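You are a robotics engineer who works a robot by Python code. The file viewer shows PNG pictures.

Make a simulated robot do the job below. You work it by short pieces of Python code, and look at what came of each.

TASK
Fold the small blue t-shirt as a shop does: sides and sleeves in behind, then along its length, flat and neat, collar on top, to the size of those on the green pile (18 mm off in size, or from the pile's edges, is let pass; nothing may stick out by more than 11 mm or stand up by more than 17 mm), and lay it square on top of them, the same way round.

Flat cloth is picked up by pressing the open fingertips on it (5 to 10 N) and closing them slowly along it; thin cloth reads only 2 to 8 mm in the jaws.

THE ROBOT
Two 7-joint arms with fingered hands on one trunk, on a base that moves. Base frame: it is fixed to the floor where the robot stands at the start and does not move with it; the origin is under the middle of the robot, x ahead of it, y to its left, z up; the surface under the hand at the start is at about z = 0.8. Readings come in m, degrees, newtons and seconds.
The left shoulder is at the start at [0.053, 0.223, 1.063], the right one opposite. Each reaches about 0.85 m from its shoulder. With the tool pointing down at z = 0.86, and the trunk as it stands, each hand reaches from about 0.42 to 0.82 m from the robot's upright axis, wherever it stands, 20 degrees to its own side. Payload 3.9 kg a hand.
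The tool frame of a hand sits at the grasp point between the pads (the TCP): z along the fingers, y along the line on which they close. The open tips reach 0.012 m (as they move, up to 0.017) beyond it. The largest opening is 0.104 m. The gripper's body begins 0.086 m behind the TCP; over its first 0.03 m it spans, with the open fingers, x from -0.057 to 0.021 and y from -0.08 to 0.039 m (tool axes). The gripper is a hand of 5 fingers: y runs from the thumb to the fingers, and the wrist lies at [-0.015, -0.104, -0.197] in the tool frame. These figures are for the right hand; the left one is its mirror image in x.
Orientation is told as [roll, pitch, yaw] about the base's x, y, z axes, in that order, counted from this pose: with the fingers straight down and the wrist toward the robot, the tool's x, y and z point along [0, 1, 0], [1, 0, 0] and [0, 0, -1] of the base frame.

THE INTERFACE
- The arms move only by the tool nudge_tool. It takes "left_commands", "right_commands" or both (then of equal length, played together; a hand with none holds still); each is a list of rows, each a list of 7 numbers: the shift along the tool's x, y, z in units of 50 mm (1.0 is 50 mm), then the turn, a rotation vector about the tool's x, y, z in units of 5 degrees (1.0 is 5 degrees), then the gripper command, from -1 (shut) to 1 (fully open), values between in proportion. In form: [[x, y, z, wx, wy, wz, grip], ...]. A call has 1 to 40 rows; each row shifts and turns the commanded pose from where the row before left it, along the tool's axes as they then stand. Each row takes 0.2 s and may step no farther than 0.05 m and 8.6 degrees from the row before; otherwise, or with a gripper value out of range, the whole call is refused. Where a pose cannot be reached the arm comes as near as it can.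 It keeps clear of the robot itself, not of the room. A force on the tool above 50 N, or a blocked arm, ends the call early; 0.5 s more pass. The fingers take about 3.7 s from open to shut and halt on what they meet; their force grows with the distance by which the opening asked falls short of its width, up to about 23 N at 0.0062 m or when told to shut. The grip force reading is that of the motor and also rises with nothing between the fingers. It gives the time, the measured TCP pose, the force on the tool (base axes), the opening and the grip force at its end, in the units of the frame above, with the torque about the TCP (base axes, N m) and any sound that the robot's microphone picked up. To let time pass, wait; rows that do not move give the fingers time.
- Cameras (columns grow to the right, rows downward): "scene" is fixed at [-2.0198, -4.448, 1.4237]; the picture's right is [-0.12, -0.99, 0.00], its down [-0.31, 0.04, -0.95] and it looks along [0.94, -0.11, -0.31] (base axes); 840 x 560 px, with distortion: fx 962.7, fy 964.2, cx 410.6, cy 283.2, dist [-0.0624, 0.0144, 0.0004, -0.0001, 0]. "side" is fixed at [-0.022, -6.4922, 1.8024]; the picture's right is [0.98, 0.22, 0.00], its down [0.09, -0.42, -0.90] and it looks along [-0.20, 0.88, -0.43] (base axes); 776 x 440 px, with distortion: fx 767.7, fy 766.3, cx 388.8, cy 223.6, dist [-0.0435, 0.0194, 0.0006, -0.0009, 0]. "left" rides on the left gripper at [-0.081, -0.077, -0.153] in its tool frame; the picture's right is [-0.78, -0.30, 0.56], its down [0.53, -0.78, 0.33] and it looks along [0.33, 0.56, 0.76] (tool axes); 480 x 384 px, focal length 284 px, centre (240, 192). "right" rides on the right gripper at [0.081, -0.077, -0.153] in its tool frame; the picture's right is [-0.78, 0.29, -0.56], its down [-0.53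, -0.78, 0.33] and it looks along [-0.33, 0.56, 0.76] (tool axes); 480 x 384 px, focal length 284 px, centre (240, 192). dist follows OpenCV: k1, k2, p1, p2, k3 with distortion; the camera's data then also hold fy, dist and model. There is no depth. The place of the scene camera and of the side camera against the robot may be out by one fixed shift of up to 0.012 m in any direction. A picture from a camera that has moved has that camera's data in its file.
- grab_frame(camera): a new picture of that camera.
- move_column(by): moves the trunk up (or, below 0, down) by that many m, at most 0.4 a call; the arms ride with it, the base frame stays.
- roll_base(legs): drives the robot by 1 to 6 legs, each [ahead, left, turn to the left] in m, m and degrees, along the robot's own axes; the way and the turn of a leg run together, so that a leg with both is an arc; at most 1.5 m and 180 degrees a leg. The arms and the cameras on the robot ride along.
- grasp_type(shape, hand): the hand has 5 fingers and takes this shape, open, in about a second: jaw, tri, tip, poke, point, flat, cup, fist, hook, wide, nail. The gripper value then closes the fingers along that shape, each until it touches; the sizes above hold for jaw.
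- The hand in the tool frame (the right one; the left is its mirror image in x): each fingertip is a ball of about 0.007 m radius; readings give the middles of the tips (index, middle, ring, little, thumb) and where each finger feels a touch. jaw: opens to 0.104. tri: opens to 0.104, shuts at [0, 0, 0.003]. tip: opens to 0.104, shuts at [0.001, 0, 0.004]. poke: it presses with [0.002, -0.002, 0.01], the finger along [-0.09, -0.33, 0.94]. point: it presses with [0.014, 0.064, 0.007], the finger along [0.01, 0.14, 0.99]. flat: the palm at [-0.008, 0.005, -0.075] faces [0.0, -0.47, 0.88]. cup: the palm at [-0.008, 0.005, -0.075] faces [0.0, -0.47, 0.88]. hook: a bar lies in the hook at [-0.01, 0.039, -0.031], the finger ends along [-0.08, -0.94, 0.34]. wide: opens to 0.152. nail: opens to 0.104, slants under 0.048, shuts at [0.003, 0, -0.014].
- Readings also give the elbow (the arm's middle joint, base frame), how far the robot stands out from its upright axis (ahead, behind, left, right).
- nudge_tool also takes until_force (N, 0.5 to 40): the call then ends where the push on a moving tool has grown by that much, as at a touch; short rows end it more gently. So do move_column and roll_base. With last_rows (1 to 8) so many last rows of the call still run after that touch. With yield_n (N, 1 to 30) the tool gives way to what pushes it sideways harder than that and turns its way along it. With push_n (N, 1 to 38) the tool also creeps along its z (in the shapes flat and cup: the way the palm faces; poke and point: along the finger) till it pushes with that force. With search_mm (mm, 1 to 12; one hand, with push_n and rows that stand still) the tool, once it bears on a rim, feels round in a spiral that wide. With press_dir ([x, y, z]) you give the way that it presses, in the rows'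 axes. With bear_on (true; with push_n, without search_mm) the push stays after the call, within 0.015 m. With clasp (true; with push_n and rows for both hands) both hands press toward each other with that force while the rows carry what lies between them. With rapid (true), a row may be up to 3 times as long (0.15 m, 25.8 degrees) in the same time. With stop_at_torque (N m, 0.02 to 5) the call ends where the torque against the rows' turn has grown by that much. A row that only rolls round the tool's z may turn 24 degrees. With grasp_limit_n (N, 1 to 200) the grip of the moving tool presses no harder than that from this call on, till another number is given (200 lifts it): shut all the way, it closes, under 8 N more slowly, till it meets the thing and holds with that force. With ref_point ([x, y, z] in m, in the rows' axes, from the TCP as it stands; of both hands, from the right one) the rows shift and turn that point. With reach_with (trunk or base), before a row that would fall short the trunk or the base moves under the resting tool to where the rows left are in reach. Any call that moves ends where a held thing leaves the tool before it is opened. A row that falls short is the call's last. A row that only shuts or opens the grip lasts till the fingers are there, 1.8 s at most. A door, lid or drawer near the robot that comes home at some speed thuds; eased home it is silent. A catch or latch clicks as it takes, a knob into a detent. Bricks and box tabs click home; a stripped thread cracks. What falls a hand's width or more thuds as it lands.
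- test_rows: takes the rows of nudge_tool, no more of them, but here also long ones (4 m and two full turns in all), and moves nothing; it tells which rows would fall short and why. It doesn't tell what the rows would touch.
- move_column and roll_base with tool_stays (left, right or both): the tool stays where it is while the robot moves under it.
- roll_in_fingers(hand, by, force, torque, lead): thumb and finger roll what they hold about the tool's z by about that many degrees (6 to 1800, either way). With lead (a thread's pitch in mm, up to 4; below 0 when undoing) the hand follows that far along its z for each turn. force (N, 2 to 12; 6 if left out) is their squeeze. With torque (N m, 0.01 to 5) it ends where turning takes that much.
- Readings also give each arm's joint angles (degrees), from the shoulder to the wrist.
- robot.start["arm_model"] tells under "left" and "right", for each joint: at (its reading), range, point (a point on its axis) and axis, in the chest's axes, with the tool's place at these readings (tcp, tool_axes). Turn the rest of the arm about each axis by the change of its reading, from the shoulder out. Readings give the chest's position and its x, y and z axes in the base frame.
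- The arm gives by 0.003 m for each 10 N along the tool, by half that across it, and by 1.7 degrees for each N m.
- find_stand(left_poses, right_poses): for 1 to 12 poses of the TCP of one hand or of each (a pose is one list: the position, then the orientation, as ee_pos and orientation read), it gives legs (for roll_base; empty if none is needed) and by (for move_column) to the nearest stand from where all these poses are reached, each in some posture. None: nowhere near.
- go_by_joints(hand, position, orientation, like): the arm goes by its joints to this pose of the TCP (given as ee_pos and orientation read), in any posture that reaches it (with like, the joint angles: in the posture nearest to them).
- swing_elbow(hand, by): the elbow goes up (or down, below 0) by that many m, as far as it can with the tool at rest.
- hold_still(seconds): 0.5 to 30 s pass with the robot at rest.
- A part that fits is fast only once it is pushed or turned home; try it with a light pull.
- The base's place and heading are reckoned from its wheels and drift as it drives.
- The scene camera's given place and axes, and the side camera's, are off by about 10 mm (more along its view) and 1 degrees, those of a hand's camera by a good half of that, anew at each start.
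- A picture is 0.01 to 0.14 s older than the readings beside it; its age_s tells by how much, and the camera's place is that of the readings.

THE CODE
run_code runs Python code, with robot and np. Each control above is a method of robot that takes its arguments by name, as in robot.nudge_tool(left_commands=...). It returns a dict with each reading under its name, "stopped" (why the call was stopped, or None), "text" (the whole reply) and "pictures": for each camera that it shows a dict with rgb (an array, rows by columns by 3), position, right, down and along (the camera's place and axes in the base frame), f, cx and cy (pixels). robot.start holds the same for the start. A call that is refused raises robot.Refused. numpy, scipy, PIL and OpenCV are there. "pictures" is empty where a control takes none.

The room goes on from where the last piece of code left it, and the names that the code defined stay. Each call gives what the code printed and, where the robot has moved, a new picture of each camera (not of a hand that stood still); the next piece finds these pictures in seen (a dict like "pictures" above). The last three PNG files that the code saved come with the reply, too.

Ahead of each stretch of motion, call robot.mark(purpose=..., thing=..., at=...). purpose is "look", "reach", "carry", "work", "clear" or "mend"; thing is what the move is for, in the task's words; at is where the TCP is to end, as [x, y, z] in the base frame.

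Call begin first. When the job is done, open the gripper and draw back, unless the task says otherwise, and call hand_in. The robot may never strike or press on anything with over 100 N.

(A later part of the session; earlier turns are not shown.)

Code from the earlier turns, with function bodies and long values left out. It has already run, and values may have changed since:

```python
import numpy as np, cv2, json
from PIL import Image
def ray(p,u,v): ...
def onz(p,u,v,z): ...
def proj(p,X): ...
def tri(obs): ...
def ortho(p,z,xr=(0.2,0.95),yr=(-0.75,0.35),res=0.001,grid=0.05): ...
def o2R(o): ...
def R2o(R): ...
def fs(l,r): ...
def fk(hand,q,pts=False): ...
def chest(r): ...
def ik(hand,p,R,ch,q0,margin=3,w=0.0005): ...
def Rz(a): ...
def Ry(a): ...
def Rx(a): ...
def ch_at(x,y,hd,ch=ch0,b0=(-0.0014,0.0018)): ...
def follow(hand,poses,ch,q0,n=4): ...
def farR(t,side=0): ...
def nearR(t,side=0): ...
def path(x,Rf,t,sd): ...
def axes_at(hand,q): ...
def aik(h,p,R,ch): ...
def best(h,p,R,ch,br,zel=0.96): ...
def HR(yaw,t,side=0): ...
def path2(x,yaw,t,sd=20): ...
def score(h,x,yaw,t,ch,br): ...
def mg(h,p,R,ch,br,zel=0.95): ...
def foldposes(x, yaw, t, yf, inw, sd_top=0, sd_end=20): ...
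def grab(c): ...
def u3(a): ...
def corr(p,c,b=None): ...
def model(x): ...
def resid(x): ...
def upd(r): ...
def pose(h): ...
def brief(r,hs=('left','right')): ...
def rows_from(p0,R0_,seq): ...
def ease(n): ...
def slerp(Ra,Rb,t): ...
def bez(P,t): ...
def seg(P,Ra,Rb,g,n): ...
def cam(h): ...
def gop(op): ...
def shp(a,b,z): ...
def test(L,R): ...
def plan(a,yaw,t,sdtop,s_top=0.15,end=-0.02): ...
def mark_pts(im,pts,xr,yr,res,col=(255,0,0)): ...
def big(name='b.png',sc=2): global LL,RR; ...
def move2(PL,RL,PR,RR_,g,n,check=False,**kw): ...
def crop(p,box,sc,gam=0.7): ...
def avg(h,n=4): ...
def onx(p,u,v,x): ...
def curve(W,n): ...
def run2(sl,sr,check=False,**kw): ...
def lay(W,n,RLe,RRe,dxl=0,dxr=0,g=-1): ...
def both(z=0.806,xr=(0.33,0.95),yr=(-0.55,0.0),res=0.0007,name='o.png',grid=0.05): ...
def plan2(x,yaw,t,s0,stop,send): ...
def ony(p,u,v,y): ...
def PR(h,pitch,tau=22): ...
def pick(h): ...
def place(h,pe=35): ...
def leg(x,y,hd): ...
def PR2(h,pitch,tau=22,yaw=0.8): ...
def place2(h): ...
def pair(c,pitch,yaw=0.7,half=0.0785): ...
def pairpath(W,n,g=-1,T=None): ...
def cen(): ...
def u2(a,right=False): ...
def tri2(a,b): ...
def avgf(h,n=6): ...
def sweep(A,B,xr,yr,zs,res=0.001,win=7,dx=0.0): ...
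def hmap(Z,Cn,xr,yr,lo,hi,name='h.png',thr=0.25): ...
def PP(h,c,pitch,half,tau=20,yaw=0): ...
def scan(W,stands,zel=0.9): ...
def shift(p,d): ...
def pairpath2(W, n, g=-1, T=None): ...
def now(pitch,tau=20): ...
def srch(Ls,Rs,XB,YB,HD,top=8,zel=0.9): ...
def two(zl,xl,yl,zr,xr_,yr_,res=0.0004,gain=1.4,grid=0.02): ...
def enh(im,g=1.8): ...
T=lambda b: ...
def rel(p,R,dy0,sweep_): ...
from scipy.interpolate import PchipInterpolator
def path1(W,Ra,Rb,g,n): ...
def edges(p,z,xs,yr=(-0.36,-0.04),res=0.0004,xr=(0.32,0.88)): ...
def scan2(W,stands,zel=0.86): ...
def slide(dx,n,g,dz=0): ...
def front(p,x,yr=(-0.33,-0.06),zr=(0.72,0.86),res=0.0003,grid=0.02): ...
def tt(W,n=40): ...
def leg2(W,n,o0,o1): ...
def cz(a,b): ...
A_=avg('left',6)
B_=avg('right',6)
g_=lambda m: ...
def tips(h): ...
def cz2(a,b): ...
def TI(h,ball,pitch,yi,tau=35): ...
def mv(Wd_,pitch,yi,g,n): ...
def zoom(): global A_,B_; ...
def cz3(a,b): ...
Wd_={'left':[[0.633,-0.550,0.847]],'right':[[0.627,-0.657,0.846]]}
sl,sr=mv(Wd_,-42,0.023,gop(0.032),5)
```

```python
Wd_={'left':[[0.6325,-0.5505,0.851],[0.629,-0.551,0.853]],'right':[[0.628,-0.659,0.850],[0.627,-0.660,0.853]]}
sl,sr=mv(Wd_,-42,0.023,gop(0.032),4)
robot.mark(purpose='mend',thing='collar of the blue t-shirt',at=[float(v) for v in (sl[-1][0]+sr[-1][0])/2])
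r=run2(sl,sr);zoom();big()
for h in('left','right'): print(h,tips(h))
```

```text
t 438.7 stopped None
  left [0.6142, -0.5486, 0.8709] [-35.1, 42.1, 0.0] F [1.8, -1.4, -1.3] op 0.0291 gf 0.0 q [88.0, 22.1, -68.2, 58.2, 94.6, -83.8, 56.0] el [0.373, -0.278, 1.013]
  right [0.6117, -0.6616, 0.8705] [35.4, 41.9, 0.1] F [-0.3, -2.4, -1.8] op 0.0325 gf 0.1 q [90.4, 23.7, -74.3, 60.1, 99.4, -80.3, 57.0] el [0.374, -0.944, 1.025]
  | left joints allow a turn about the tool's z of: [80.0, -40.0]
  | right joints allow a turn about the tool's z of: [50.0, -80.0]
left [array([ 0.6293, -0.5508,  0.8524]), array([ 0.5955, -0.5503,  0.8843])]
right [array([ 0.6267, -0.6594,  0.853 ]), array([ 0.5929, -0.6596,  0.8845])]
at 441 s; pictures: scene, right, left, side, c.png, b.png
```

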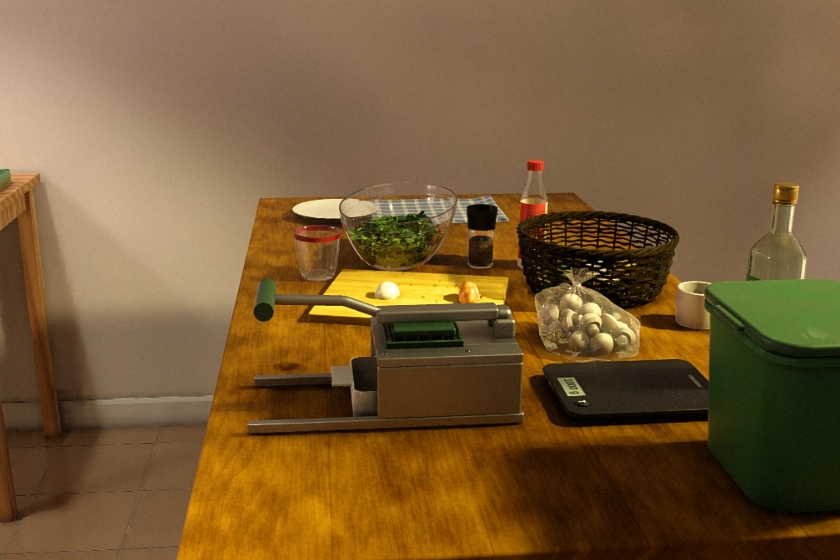

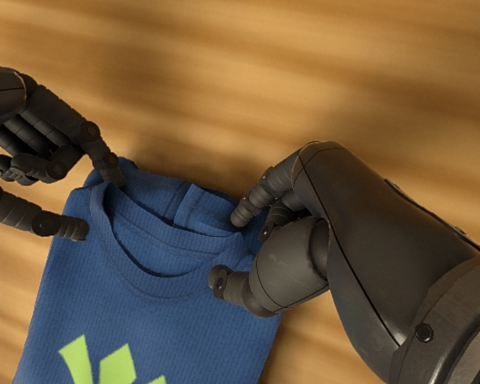

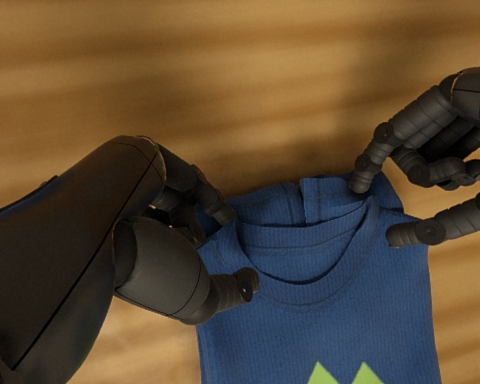

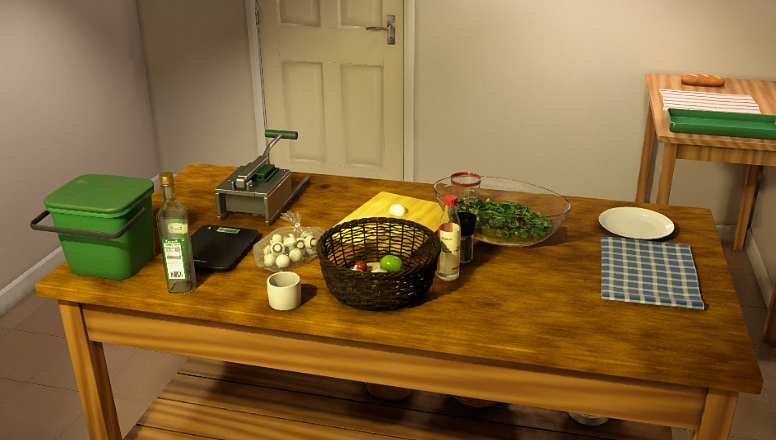

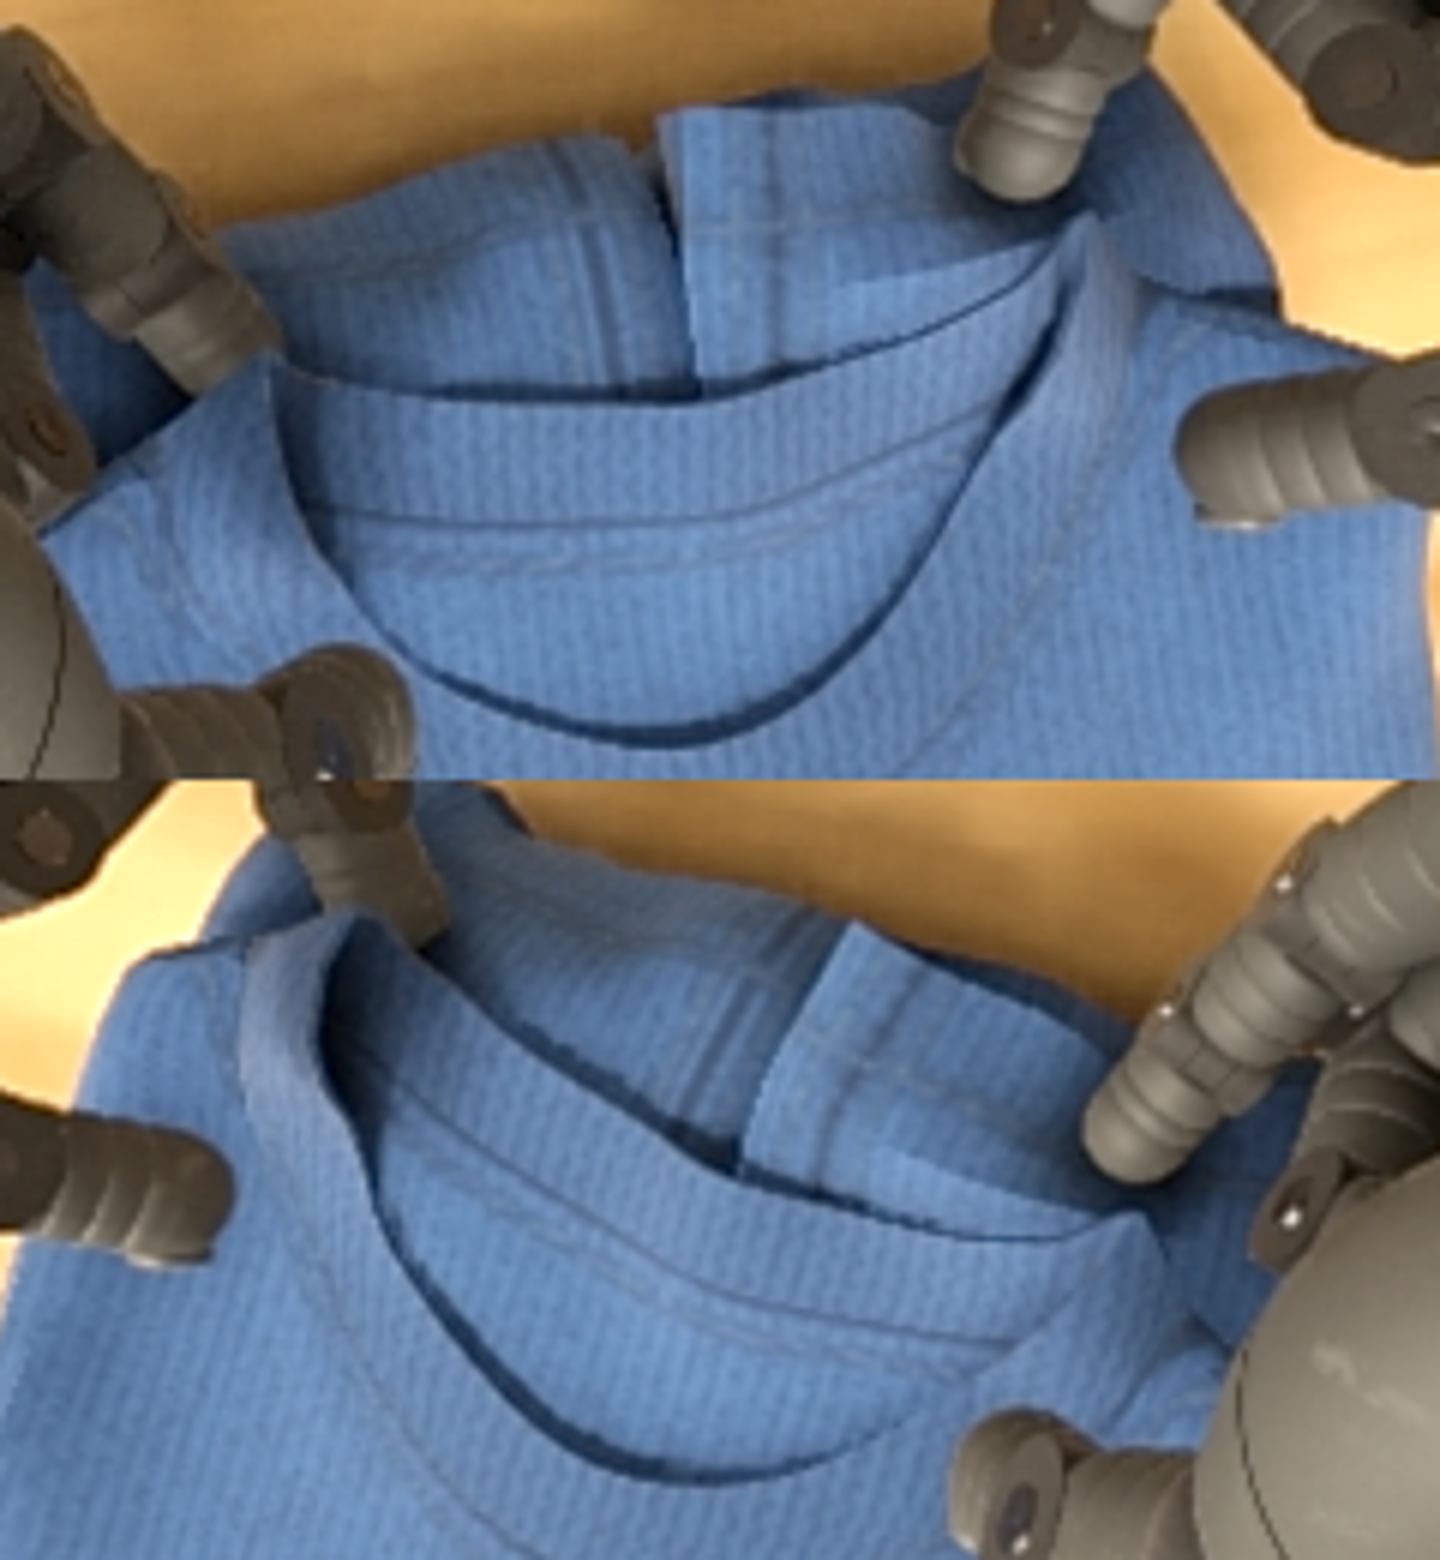

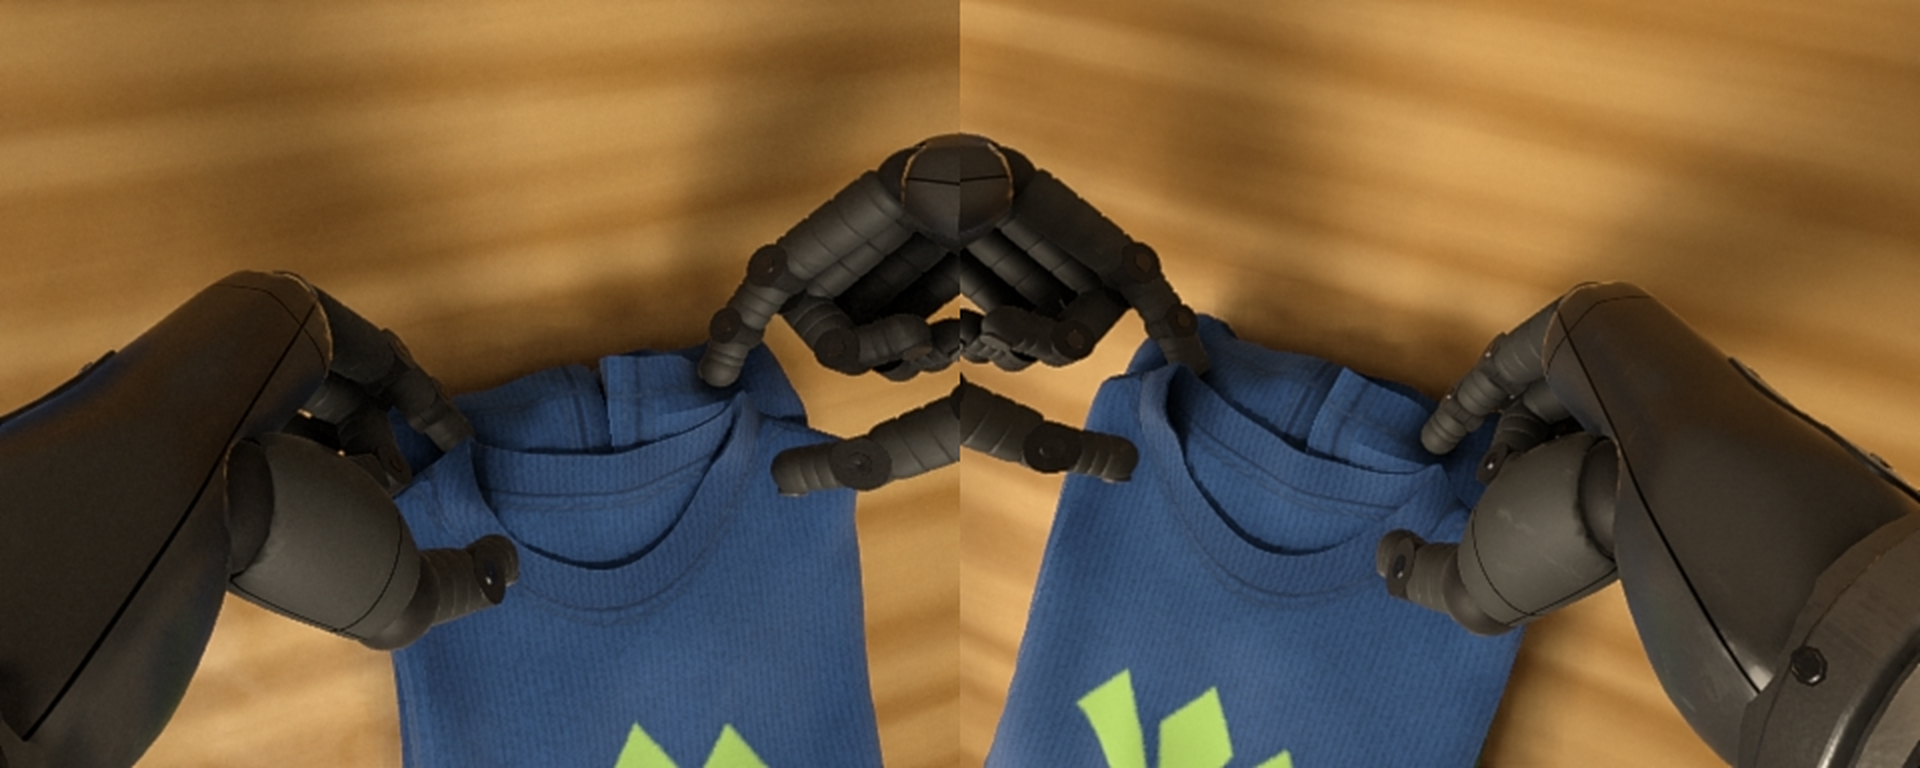

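```python
for nm,a,b in [('Lpk',(272,352),(362,915)),('Rpk',(1090,210),(1140,1210)),('Rball',(1027,152),(1135,1133)),('hump end',(835,285),(880,1152)),('hump mid',(1045,243),(1080,1213)),('seam x',(772,225),(862,1062)),('Rflapcorner',(677,108),(855,920)),('Rband',(1143,278),(1185,1305)),('Lband',(150,480),(243,945))]:
    print(nm,cz3(a,b))
Z,Cn=sweep(A_,B_,(0.57,0.67),(-0.71,-0.51),np.arange(0.82,0.885,0.001),dx=0.0003,win=3);hmap(Z,Cn,(0.57,0.67),(-0.71,-0.51),0.835,0.875)
Image.open('h.png').resize((1500,750)).save('h.png')
```

```text
Lpk (array([ 0.6313, -0.5564,  0.8677]), np.float64(0.0005))
Rpk (array([ 0.6208, -0.6583,  0.8633]), np.float64(0.0005))
Rball (array([ 0.6284, -0.6549,  0.8579]), np.float64(0.0003))
hump end (array([ 0.6189, -0.6254,  0.8606]), np.float64(0.0002))
hump mid (array([ 0.6185, -0.6515,  0.8635]), np.float64(0.0005))
seam x (array([ 0.628 , -0.62  ,  0.8583]), np.float64(0.0004))
Rflapcorner (array([ 0.6439, -0.6134,  0.8527]), np.float64(0.0005))
Rband (array([ 0.6101, -0.6658,  0.8606]), np.float64(0.0008))
Lband (array([ 0.6223, -0.5404,  0.8675]), np.float64(0.0017))
at 441 s; pictures: h.png
```

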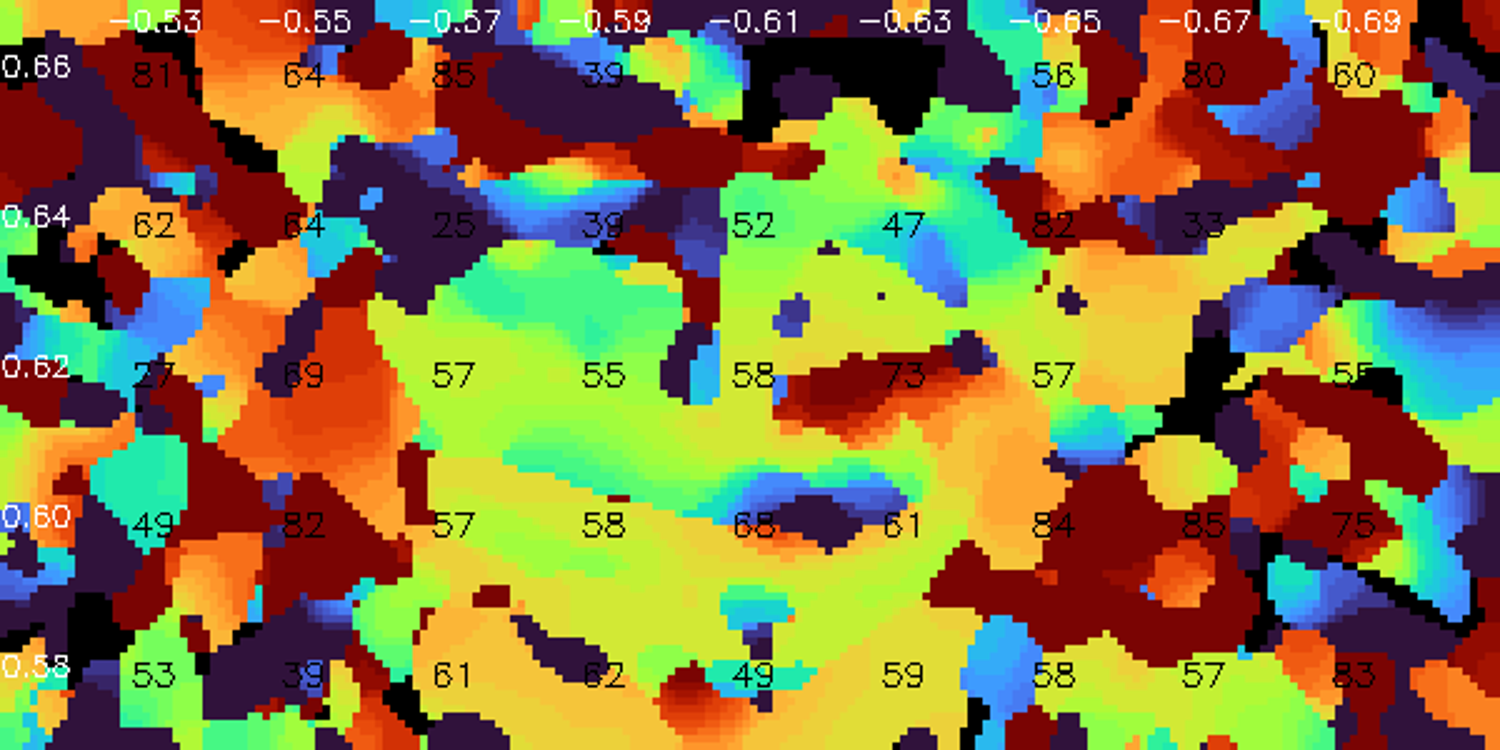

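```python
def closeseq(h,b0,b1,pitch0,pitch1,y0_,o0,n,hold=3):
    out=[]
    for k in range(1,n+1):
        t=k/n;b=np.array(b0)*(1-t)+np.array(b1)*t
        p,R=TI(h,b,pitch0+(pitch1-pitch0)*t,y0_+(0.007-y0_)*t);out.append((p,R,gop(o0*(1-t)) if k<n else -1))
    return out+[out[-1]]*hold
bl=tips('left')[0];br=tips('right')[0]
sl=closeseq('left',bl,[0.626,-0.551,0.855],-42,-42,0.0238,0.030,8)
p,R=pose('right');sr=[(p+np.array([0.003,0,0.007])*t,R,gop(0.032)) for t in ease(len(sl))]
robot.mark(purpose='mend',thing='collar of the blue t-shirt',at=[float(v) for v in sl[-1][0]])
r=run2(sl,sr);zoom();big()
for h in('left','right'): print(h,tips(h))
```

```text
t 443.5 stopped None
  left [0.6236, -0.5489, 0.8624] [-35.2, 41.7, -0.6] F [1.7, -1.7, -0.3] op 0.0051 gf 22.9 q [87.8, 20.3, -68.2, 54.2, 94.2, -83.4, 52.9] el [0.376, -0.288, 1.012]
  right [0.615, -0.6613, 0.8775] [35.4, 42.0, 0.1] F [-0.2, -2.8, -2.1] op 0.0325 gf 0.1 q [91.1, 23.0, -74.0, 58.7, 99.5, -81.1, 56.6] el [0.376, -0.94, 1.029]
  | left joints allow a turn about the tool's z of: [70.0, -40.0]
  | right joints allow a turn about the tool's z of: [40.0, -80.0]
left [array([ 0.6274, -0.5521,  0.8571]), array([ 0.6167, -0.5504,  0.8666])]
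right [array([ 0.6299, -0.6591,  0.86  ]), array([ 0.5963, -0.6593,  0.8915])]
at 449 s; pictures: scene, right, left, side, c.png, b.png
```

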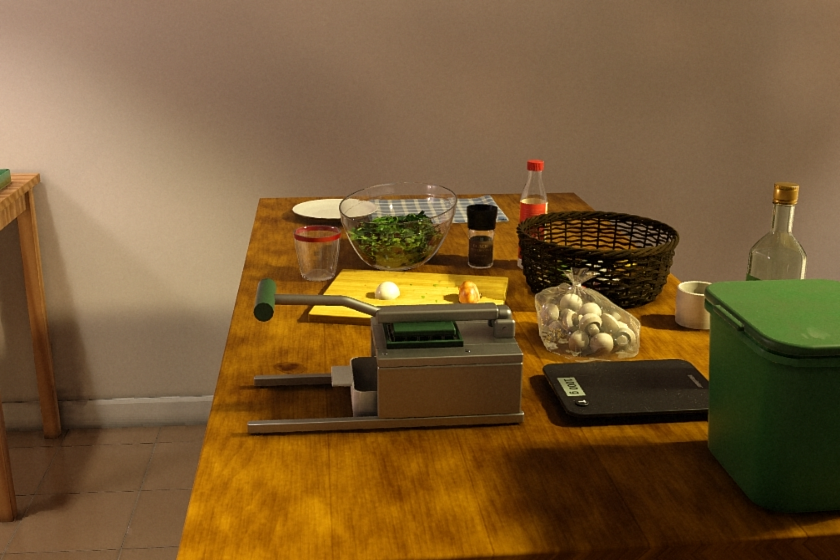

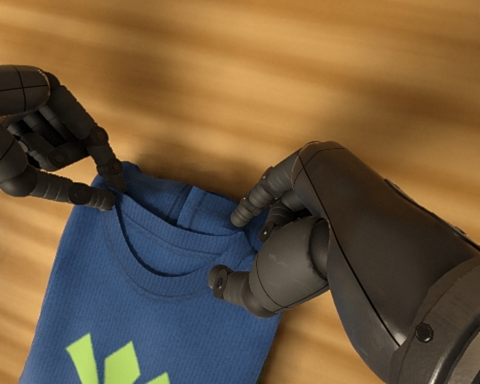

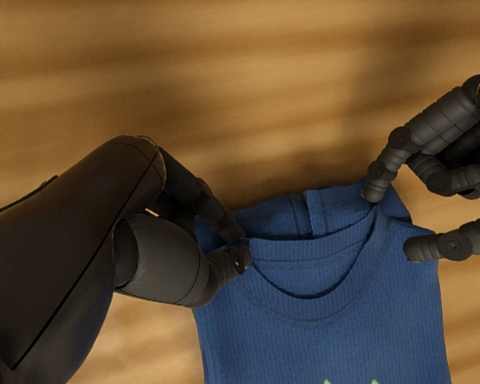

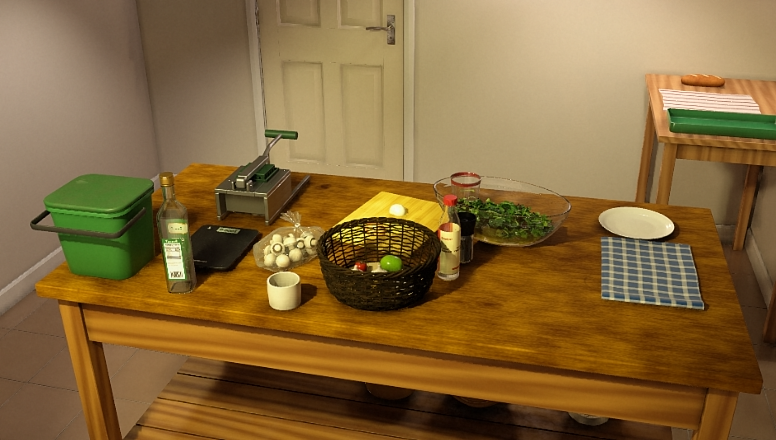

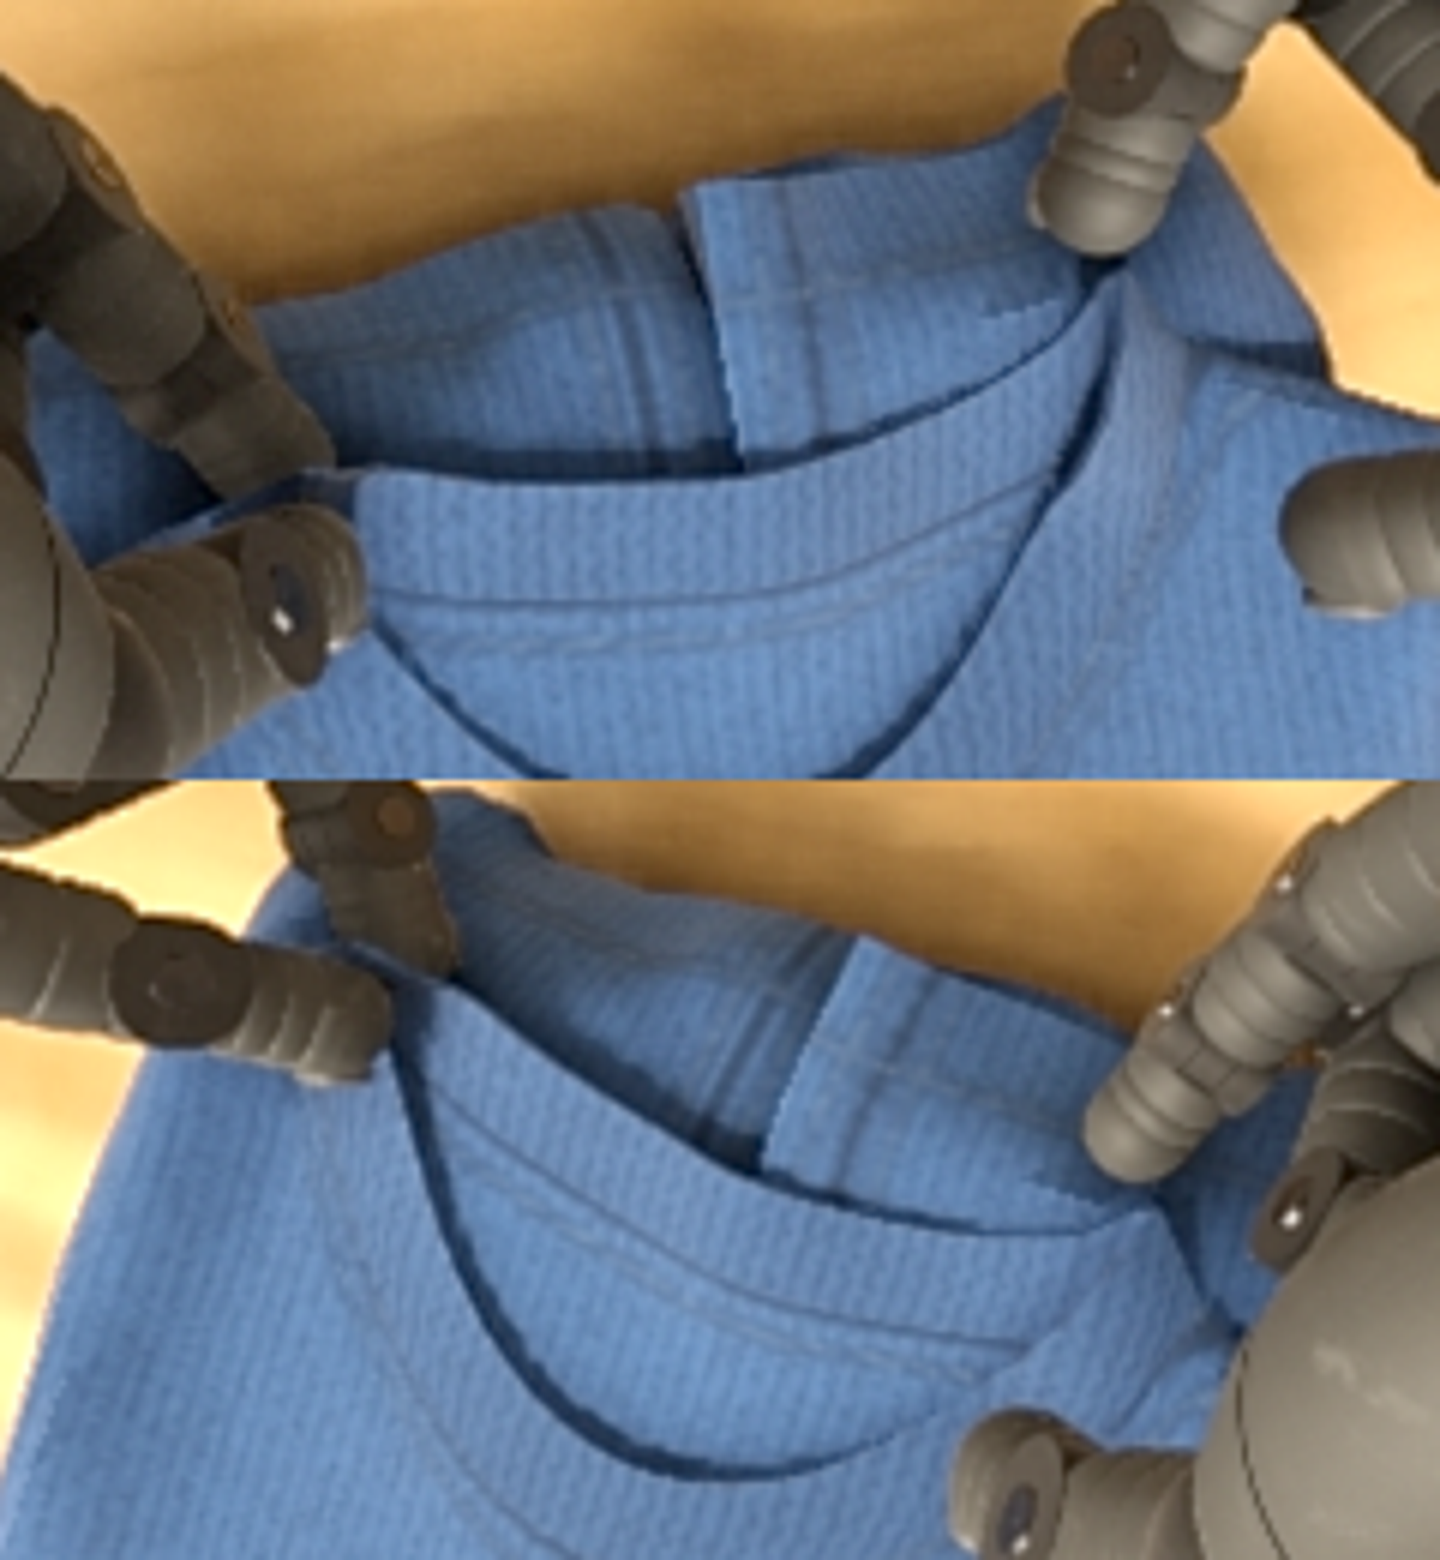

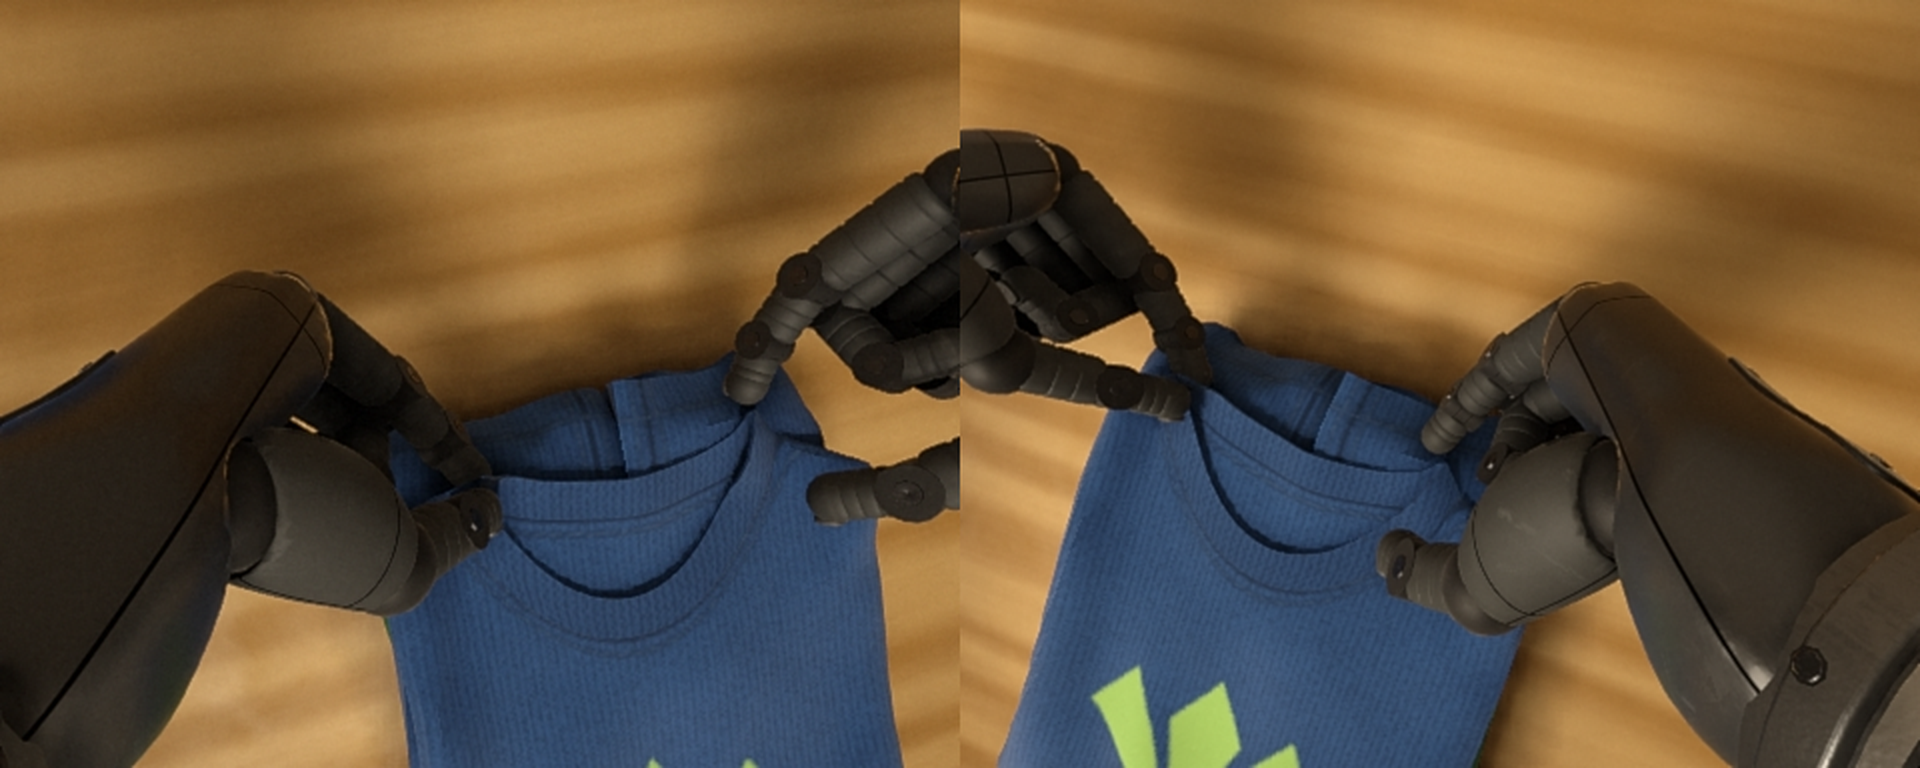

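```python
p,R=pose('left');sl=[(p+np.array([0.002,-0.006,0.036])*t,R,-1) for t in ease(7)]
robot.mark(purpose='mend',thing='collar of the blue t-shirt',at=[float(v) for v in sl[-1][0]])
r=robot.nudge_tool(left_commands=rows_from(p,R,sl));brief(r);zoom();big()
for h in('left','right'): print(h,tips(h))
```

```text
t 451.5 stopped None
  left [0.6256, -0.5554, 0.8986] [-35.2, 41.7, -0.6] F [1.6, -1.5, -1.1] op 0.0049 gf 23.5 q [91.0, 18.9, -67.0, 53.0, 94.6, -86.5, 54.4] el [0.381, -0.295, 1.029]
  right [0.615, -0.6615, 0.8774] [35.4, 42.0, 0.1] F [-0.4, -2.7, -2.0] op 0.0325 gf 0.0 q [91.1, 23.0, -74.0, 58.7, 99.5, -81.1, 56.6] el [0.376, -0.94, 1.029]
  | left joints allow a turn about the tool's z of: [80.0, -40.0]
left [array([ 0.6294, -0.5586,  0.8933]), array([ 0.6187, -0.5569,  0.9028])]
right [array([ 0.6299, -0.6593,  0.8599]), array([ 0.5963, -0.6595,  0.8914])]
at 457 s; pictures: scene, left, side, c.png, b.png
```

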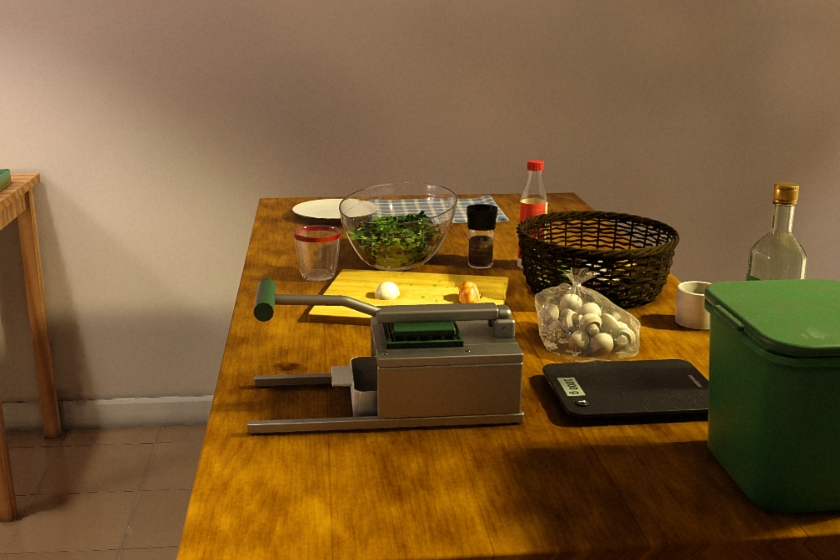

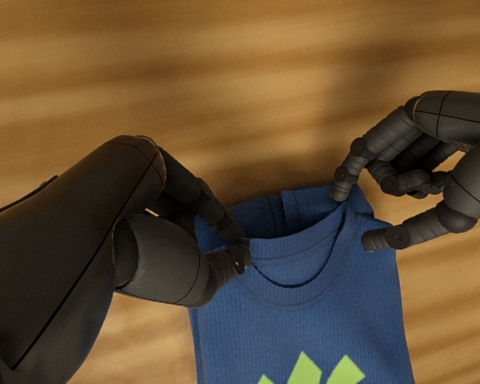

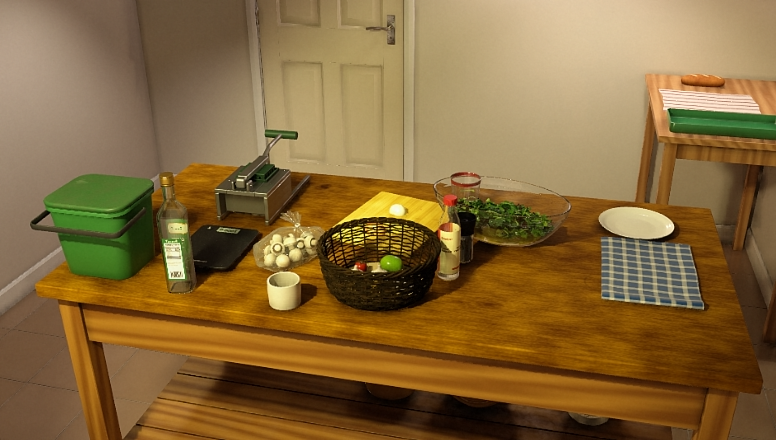

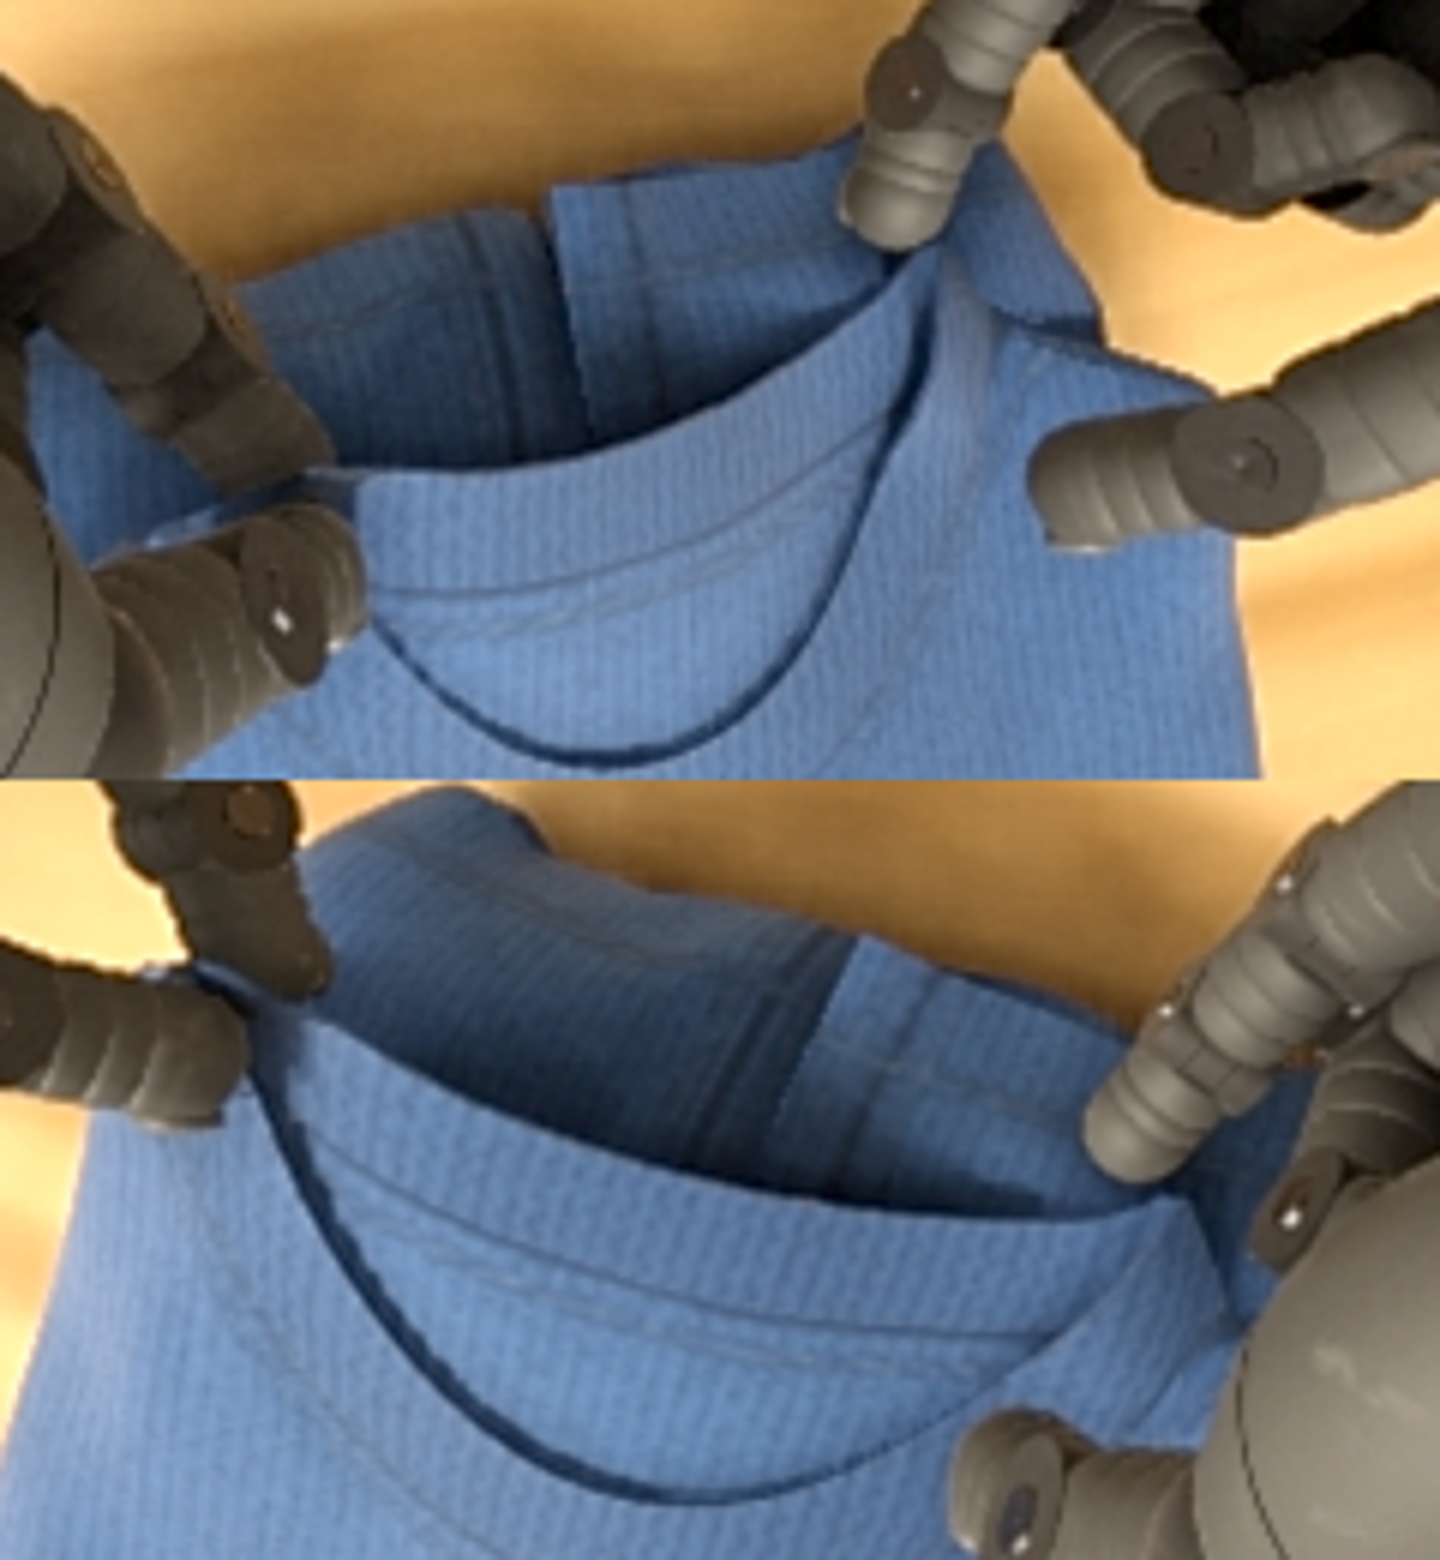

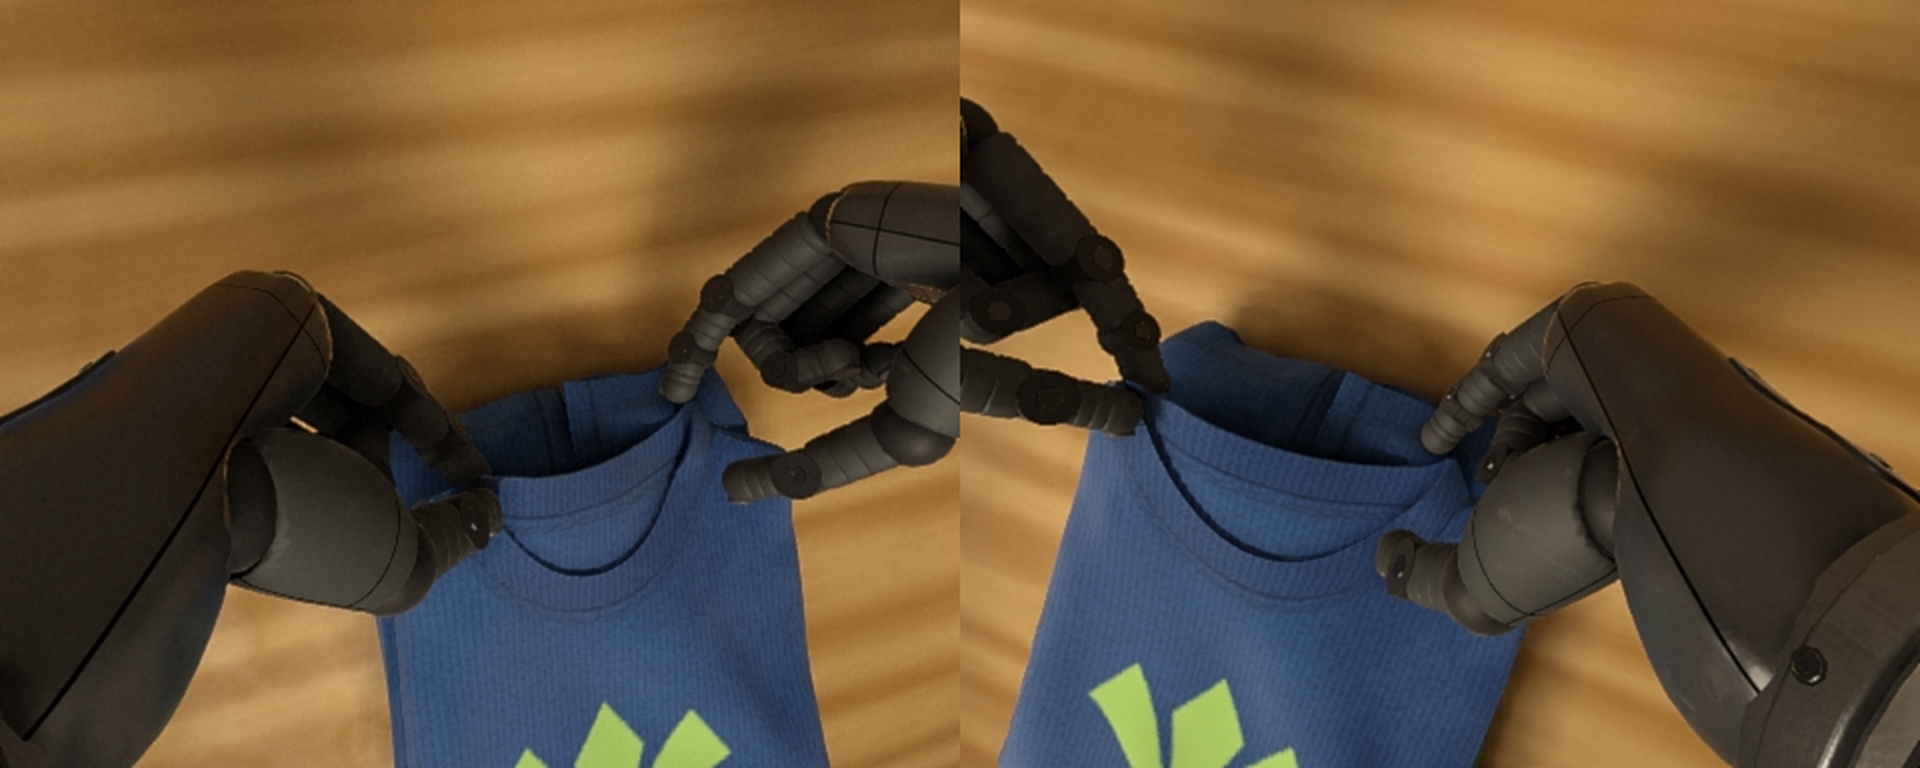

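```python
eL=np.array([(360,473),(440,472),(520,468),(600,450),(680,418),(760,375),(830,330),(890,275),(935,240)],float)
eR=np.array([(305,1012),(400,1062),(500,1110),(600,1148),(700,1178),(800,1198),(900,1210),(1000,1218),(1100,1216),(1150,1200),(1180,1195)],float)
fR=PchipInterpolator(eR[:,0],eR[:,1])
for a in eL:
    c=[(abs(cz3(a,(u,float(fR(u))))[1]),u) for u in np.arange(305,1181,5.)]
    e,u=min(c);print(a,u,cz3(a,(u,float(fR(u)))))
print(cz3((937,240),(1180,1195)),cz3((900,200),(1135,1133)),cz3((645,275),(873,1068)))
print(cz3((1215,388),(1260,1345)))
Z,Cn=sweep(A_,B_,(0.57,0.67),(-0.71,-0.51),np.arange(0.82,0.91,0.001),dx=0.0003,win=3);hmap(Z,Cn,(0.57,0.67),(-0.71,-0.51),0.84,0.90)
Image.open('h.png').resize((1500,750)).save('h.png')
```

```text
[360. 473.] 340.0 (array([ 0.6263, -0.5696,  0.8947]), np.float64(0.0))
[440. 472.] 445.0 (array([ 0.6218, -0.5797,  0.8888]), np.float64(0.0))
[520. 468.] 610.0 (array([ 0.6144, -0.5933,  0.873 ]), np.float64(0.0001))
[600. 450.] 590.0 (array([ 0.6196, -0.5987,  0.8895]), np.float64(0.0004))
[680. 418.] 560.0 (array([ 0.6254, -0.6032,  0.9052]), np.float64(0.0))
[760. 375.] 410.0 (array([ 0.6358, -0.6018,  0.9311]), np.float64(0.0))
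[830. 330.] 1000.0 (array([ 0.618 , -0.6411,  0.8663]), np.float64(0.0))
[890. 275.] 1120.0 (array([ 0.6213, -0.6543,  0.8604]), np.float64(0.0001))
[935. 240.] 1165.0 (array([ 0.6254, -0.6597,  0.8641]), np.float64(0.0))
(array([ 0.6252, -0.6612,  0.862 ]), np.float64(0.0004)) (array([ 0.6325, -0.6547,  0.866 ]), np.float64(0.0001)) (array([ 0.6305, -0.6195,  0.8601]), np.float64(0.0002))
(array([ 0.613 , -0.6755,  0.8928]), np.float64(0.0072))
at 457 s; pictures: h.png
```

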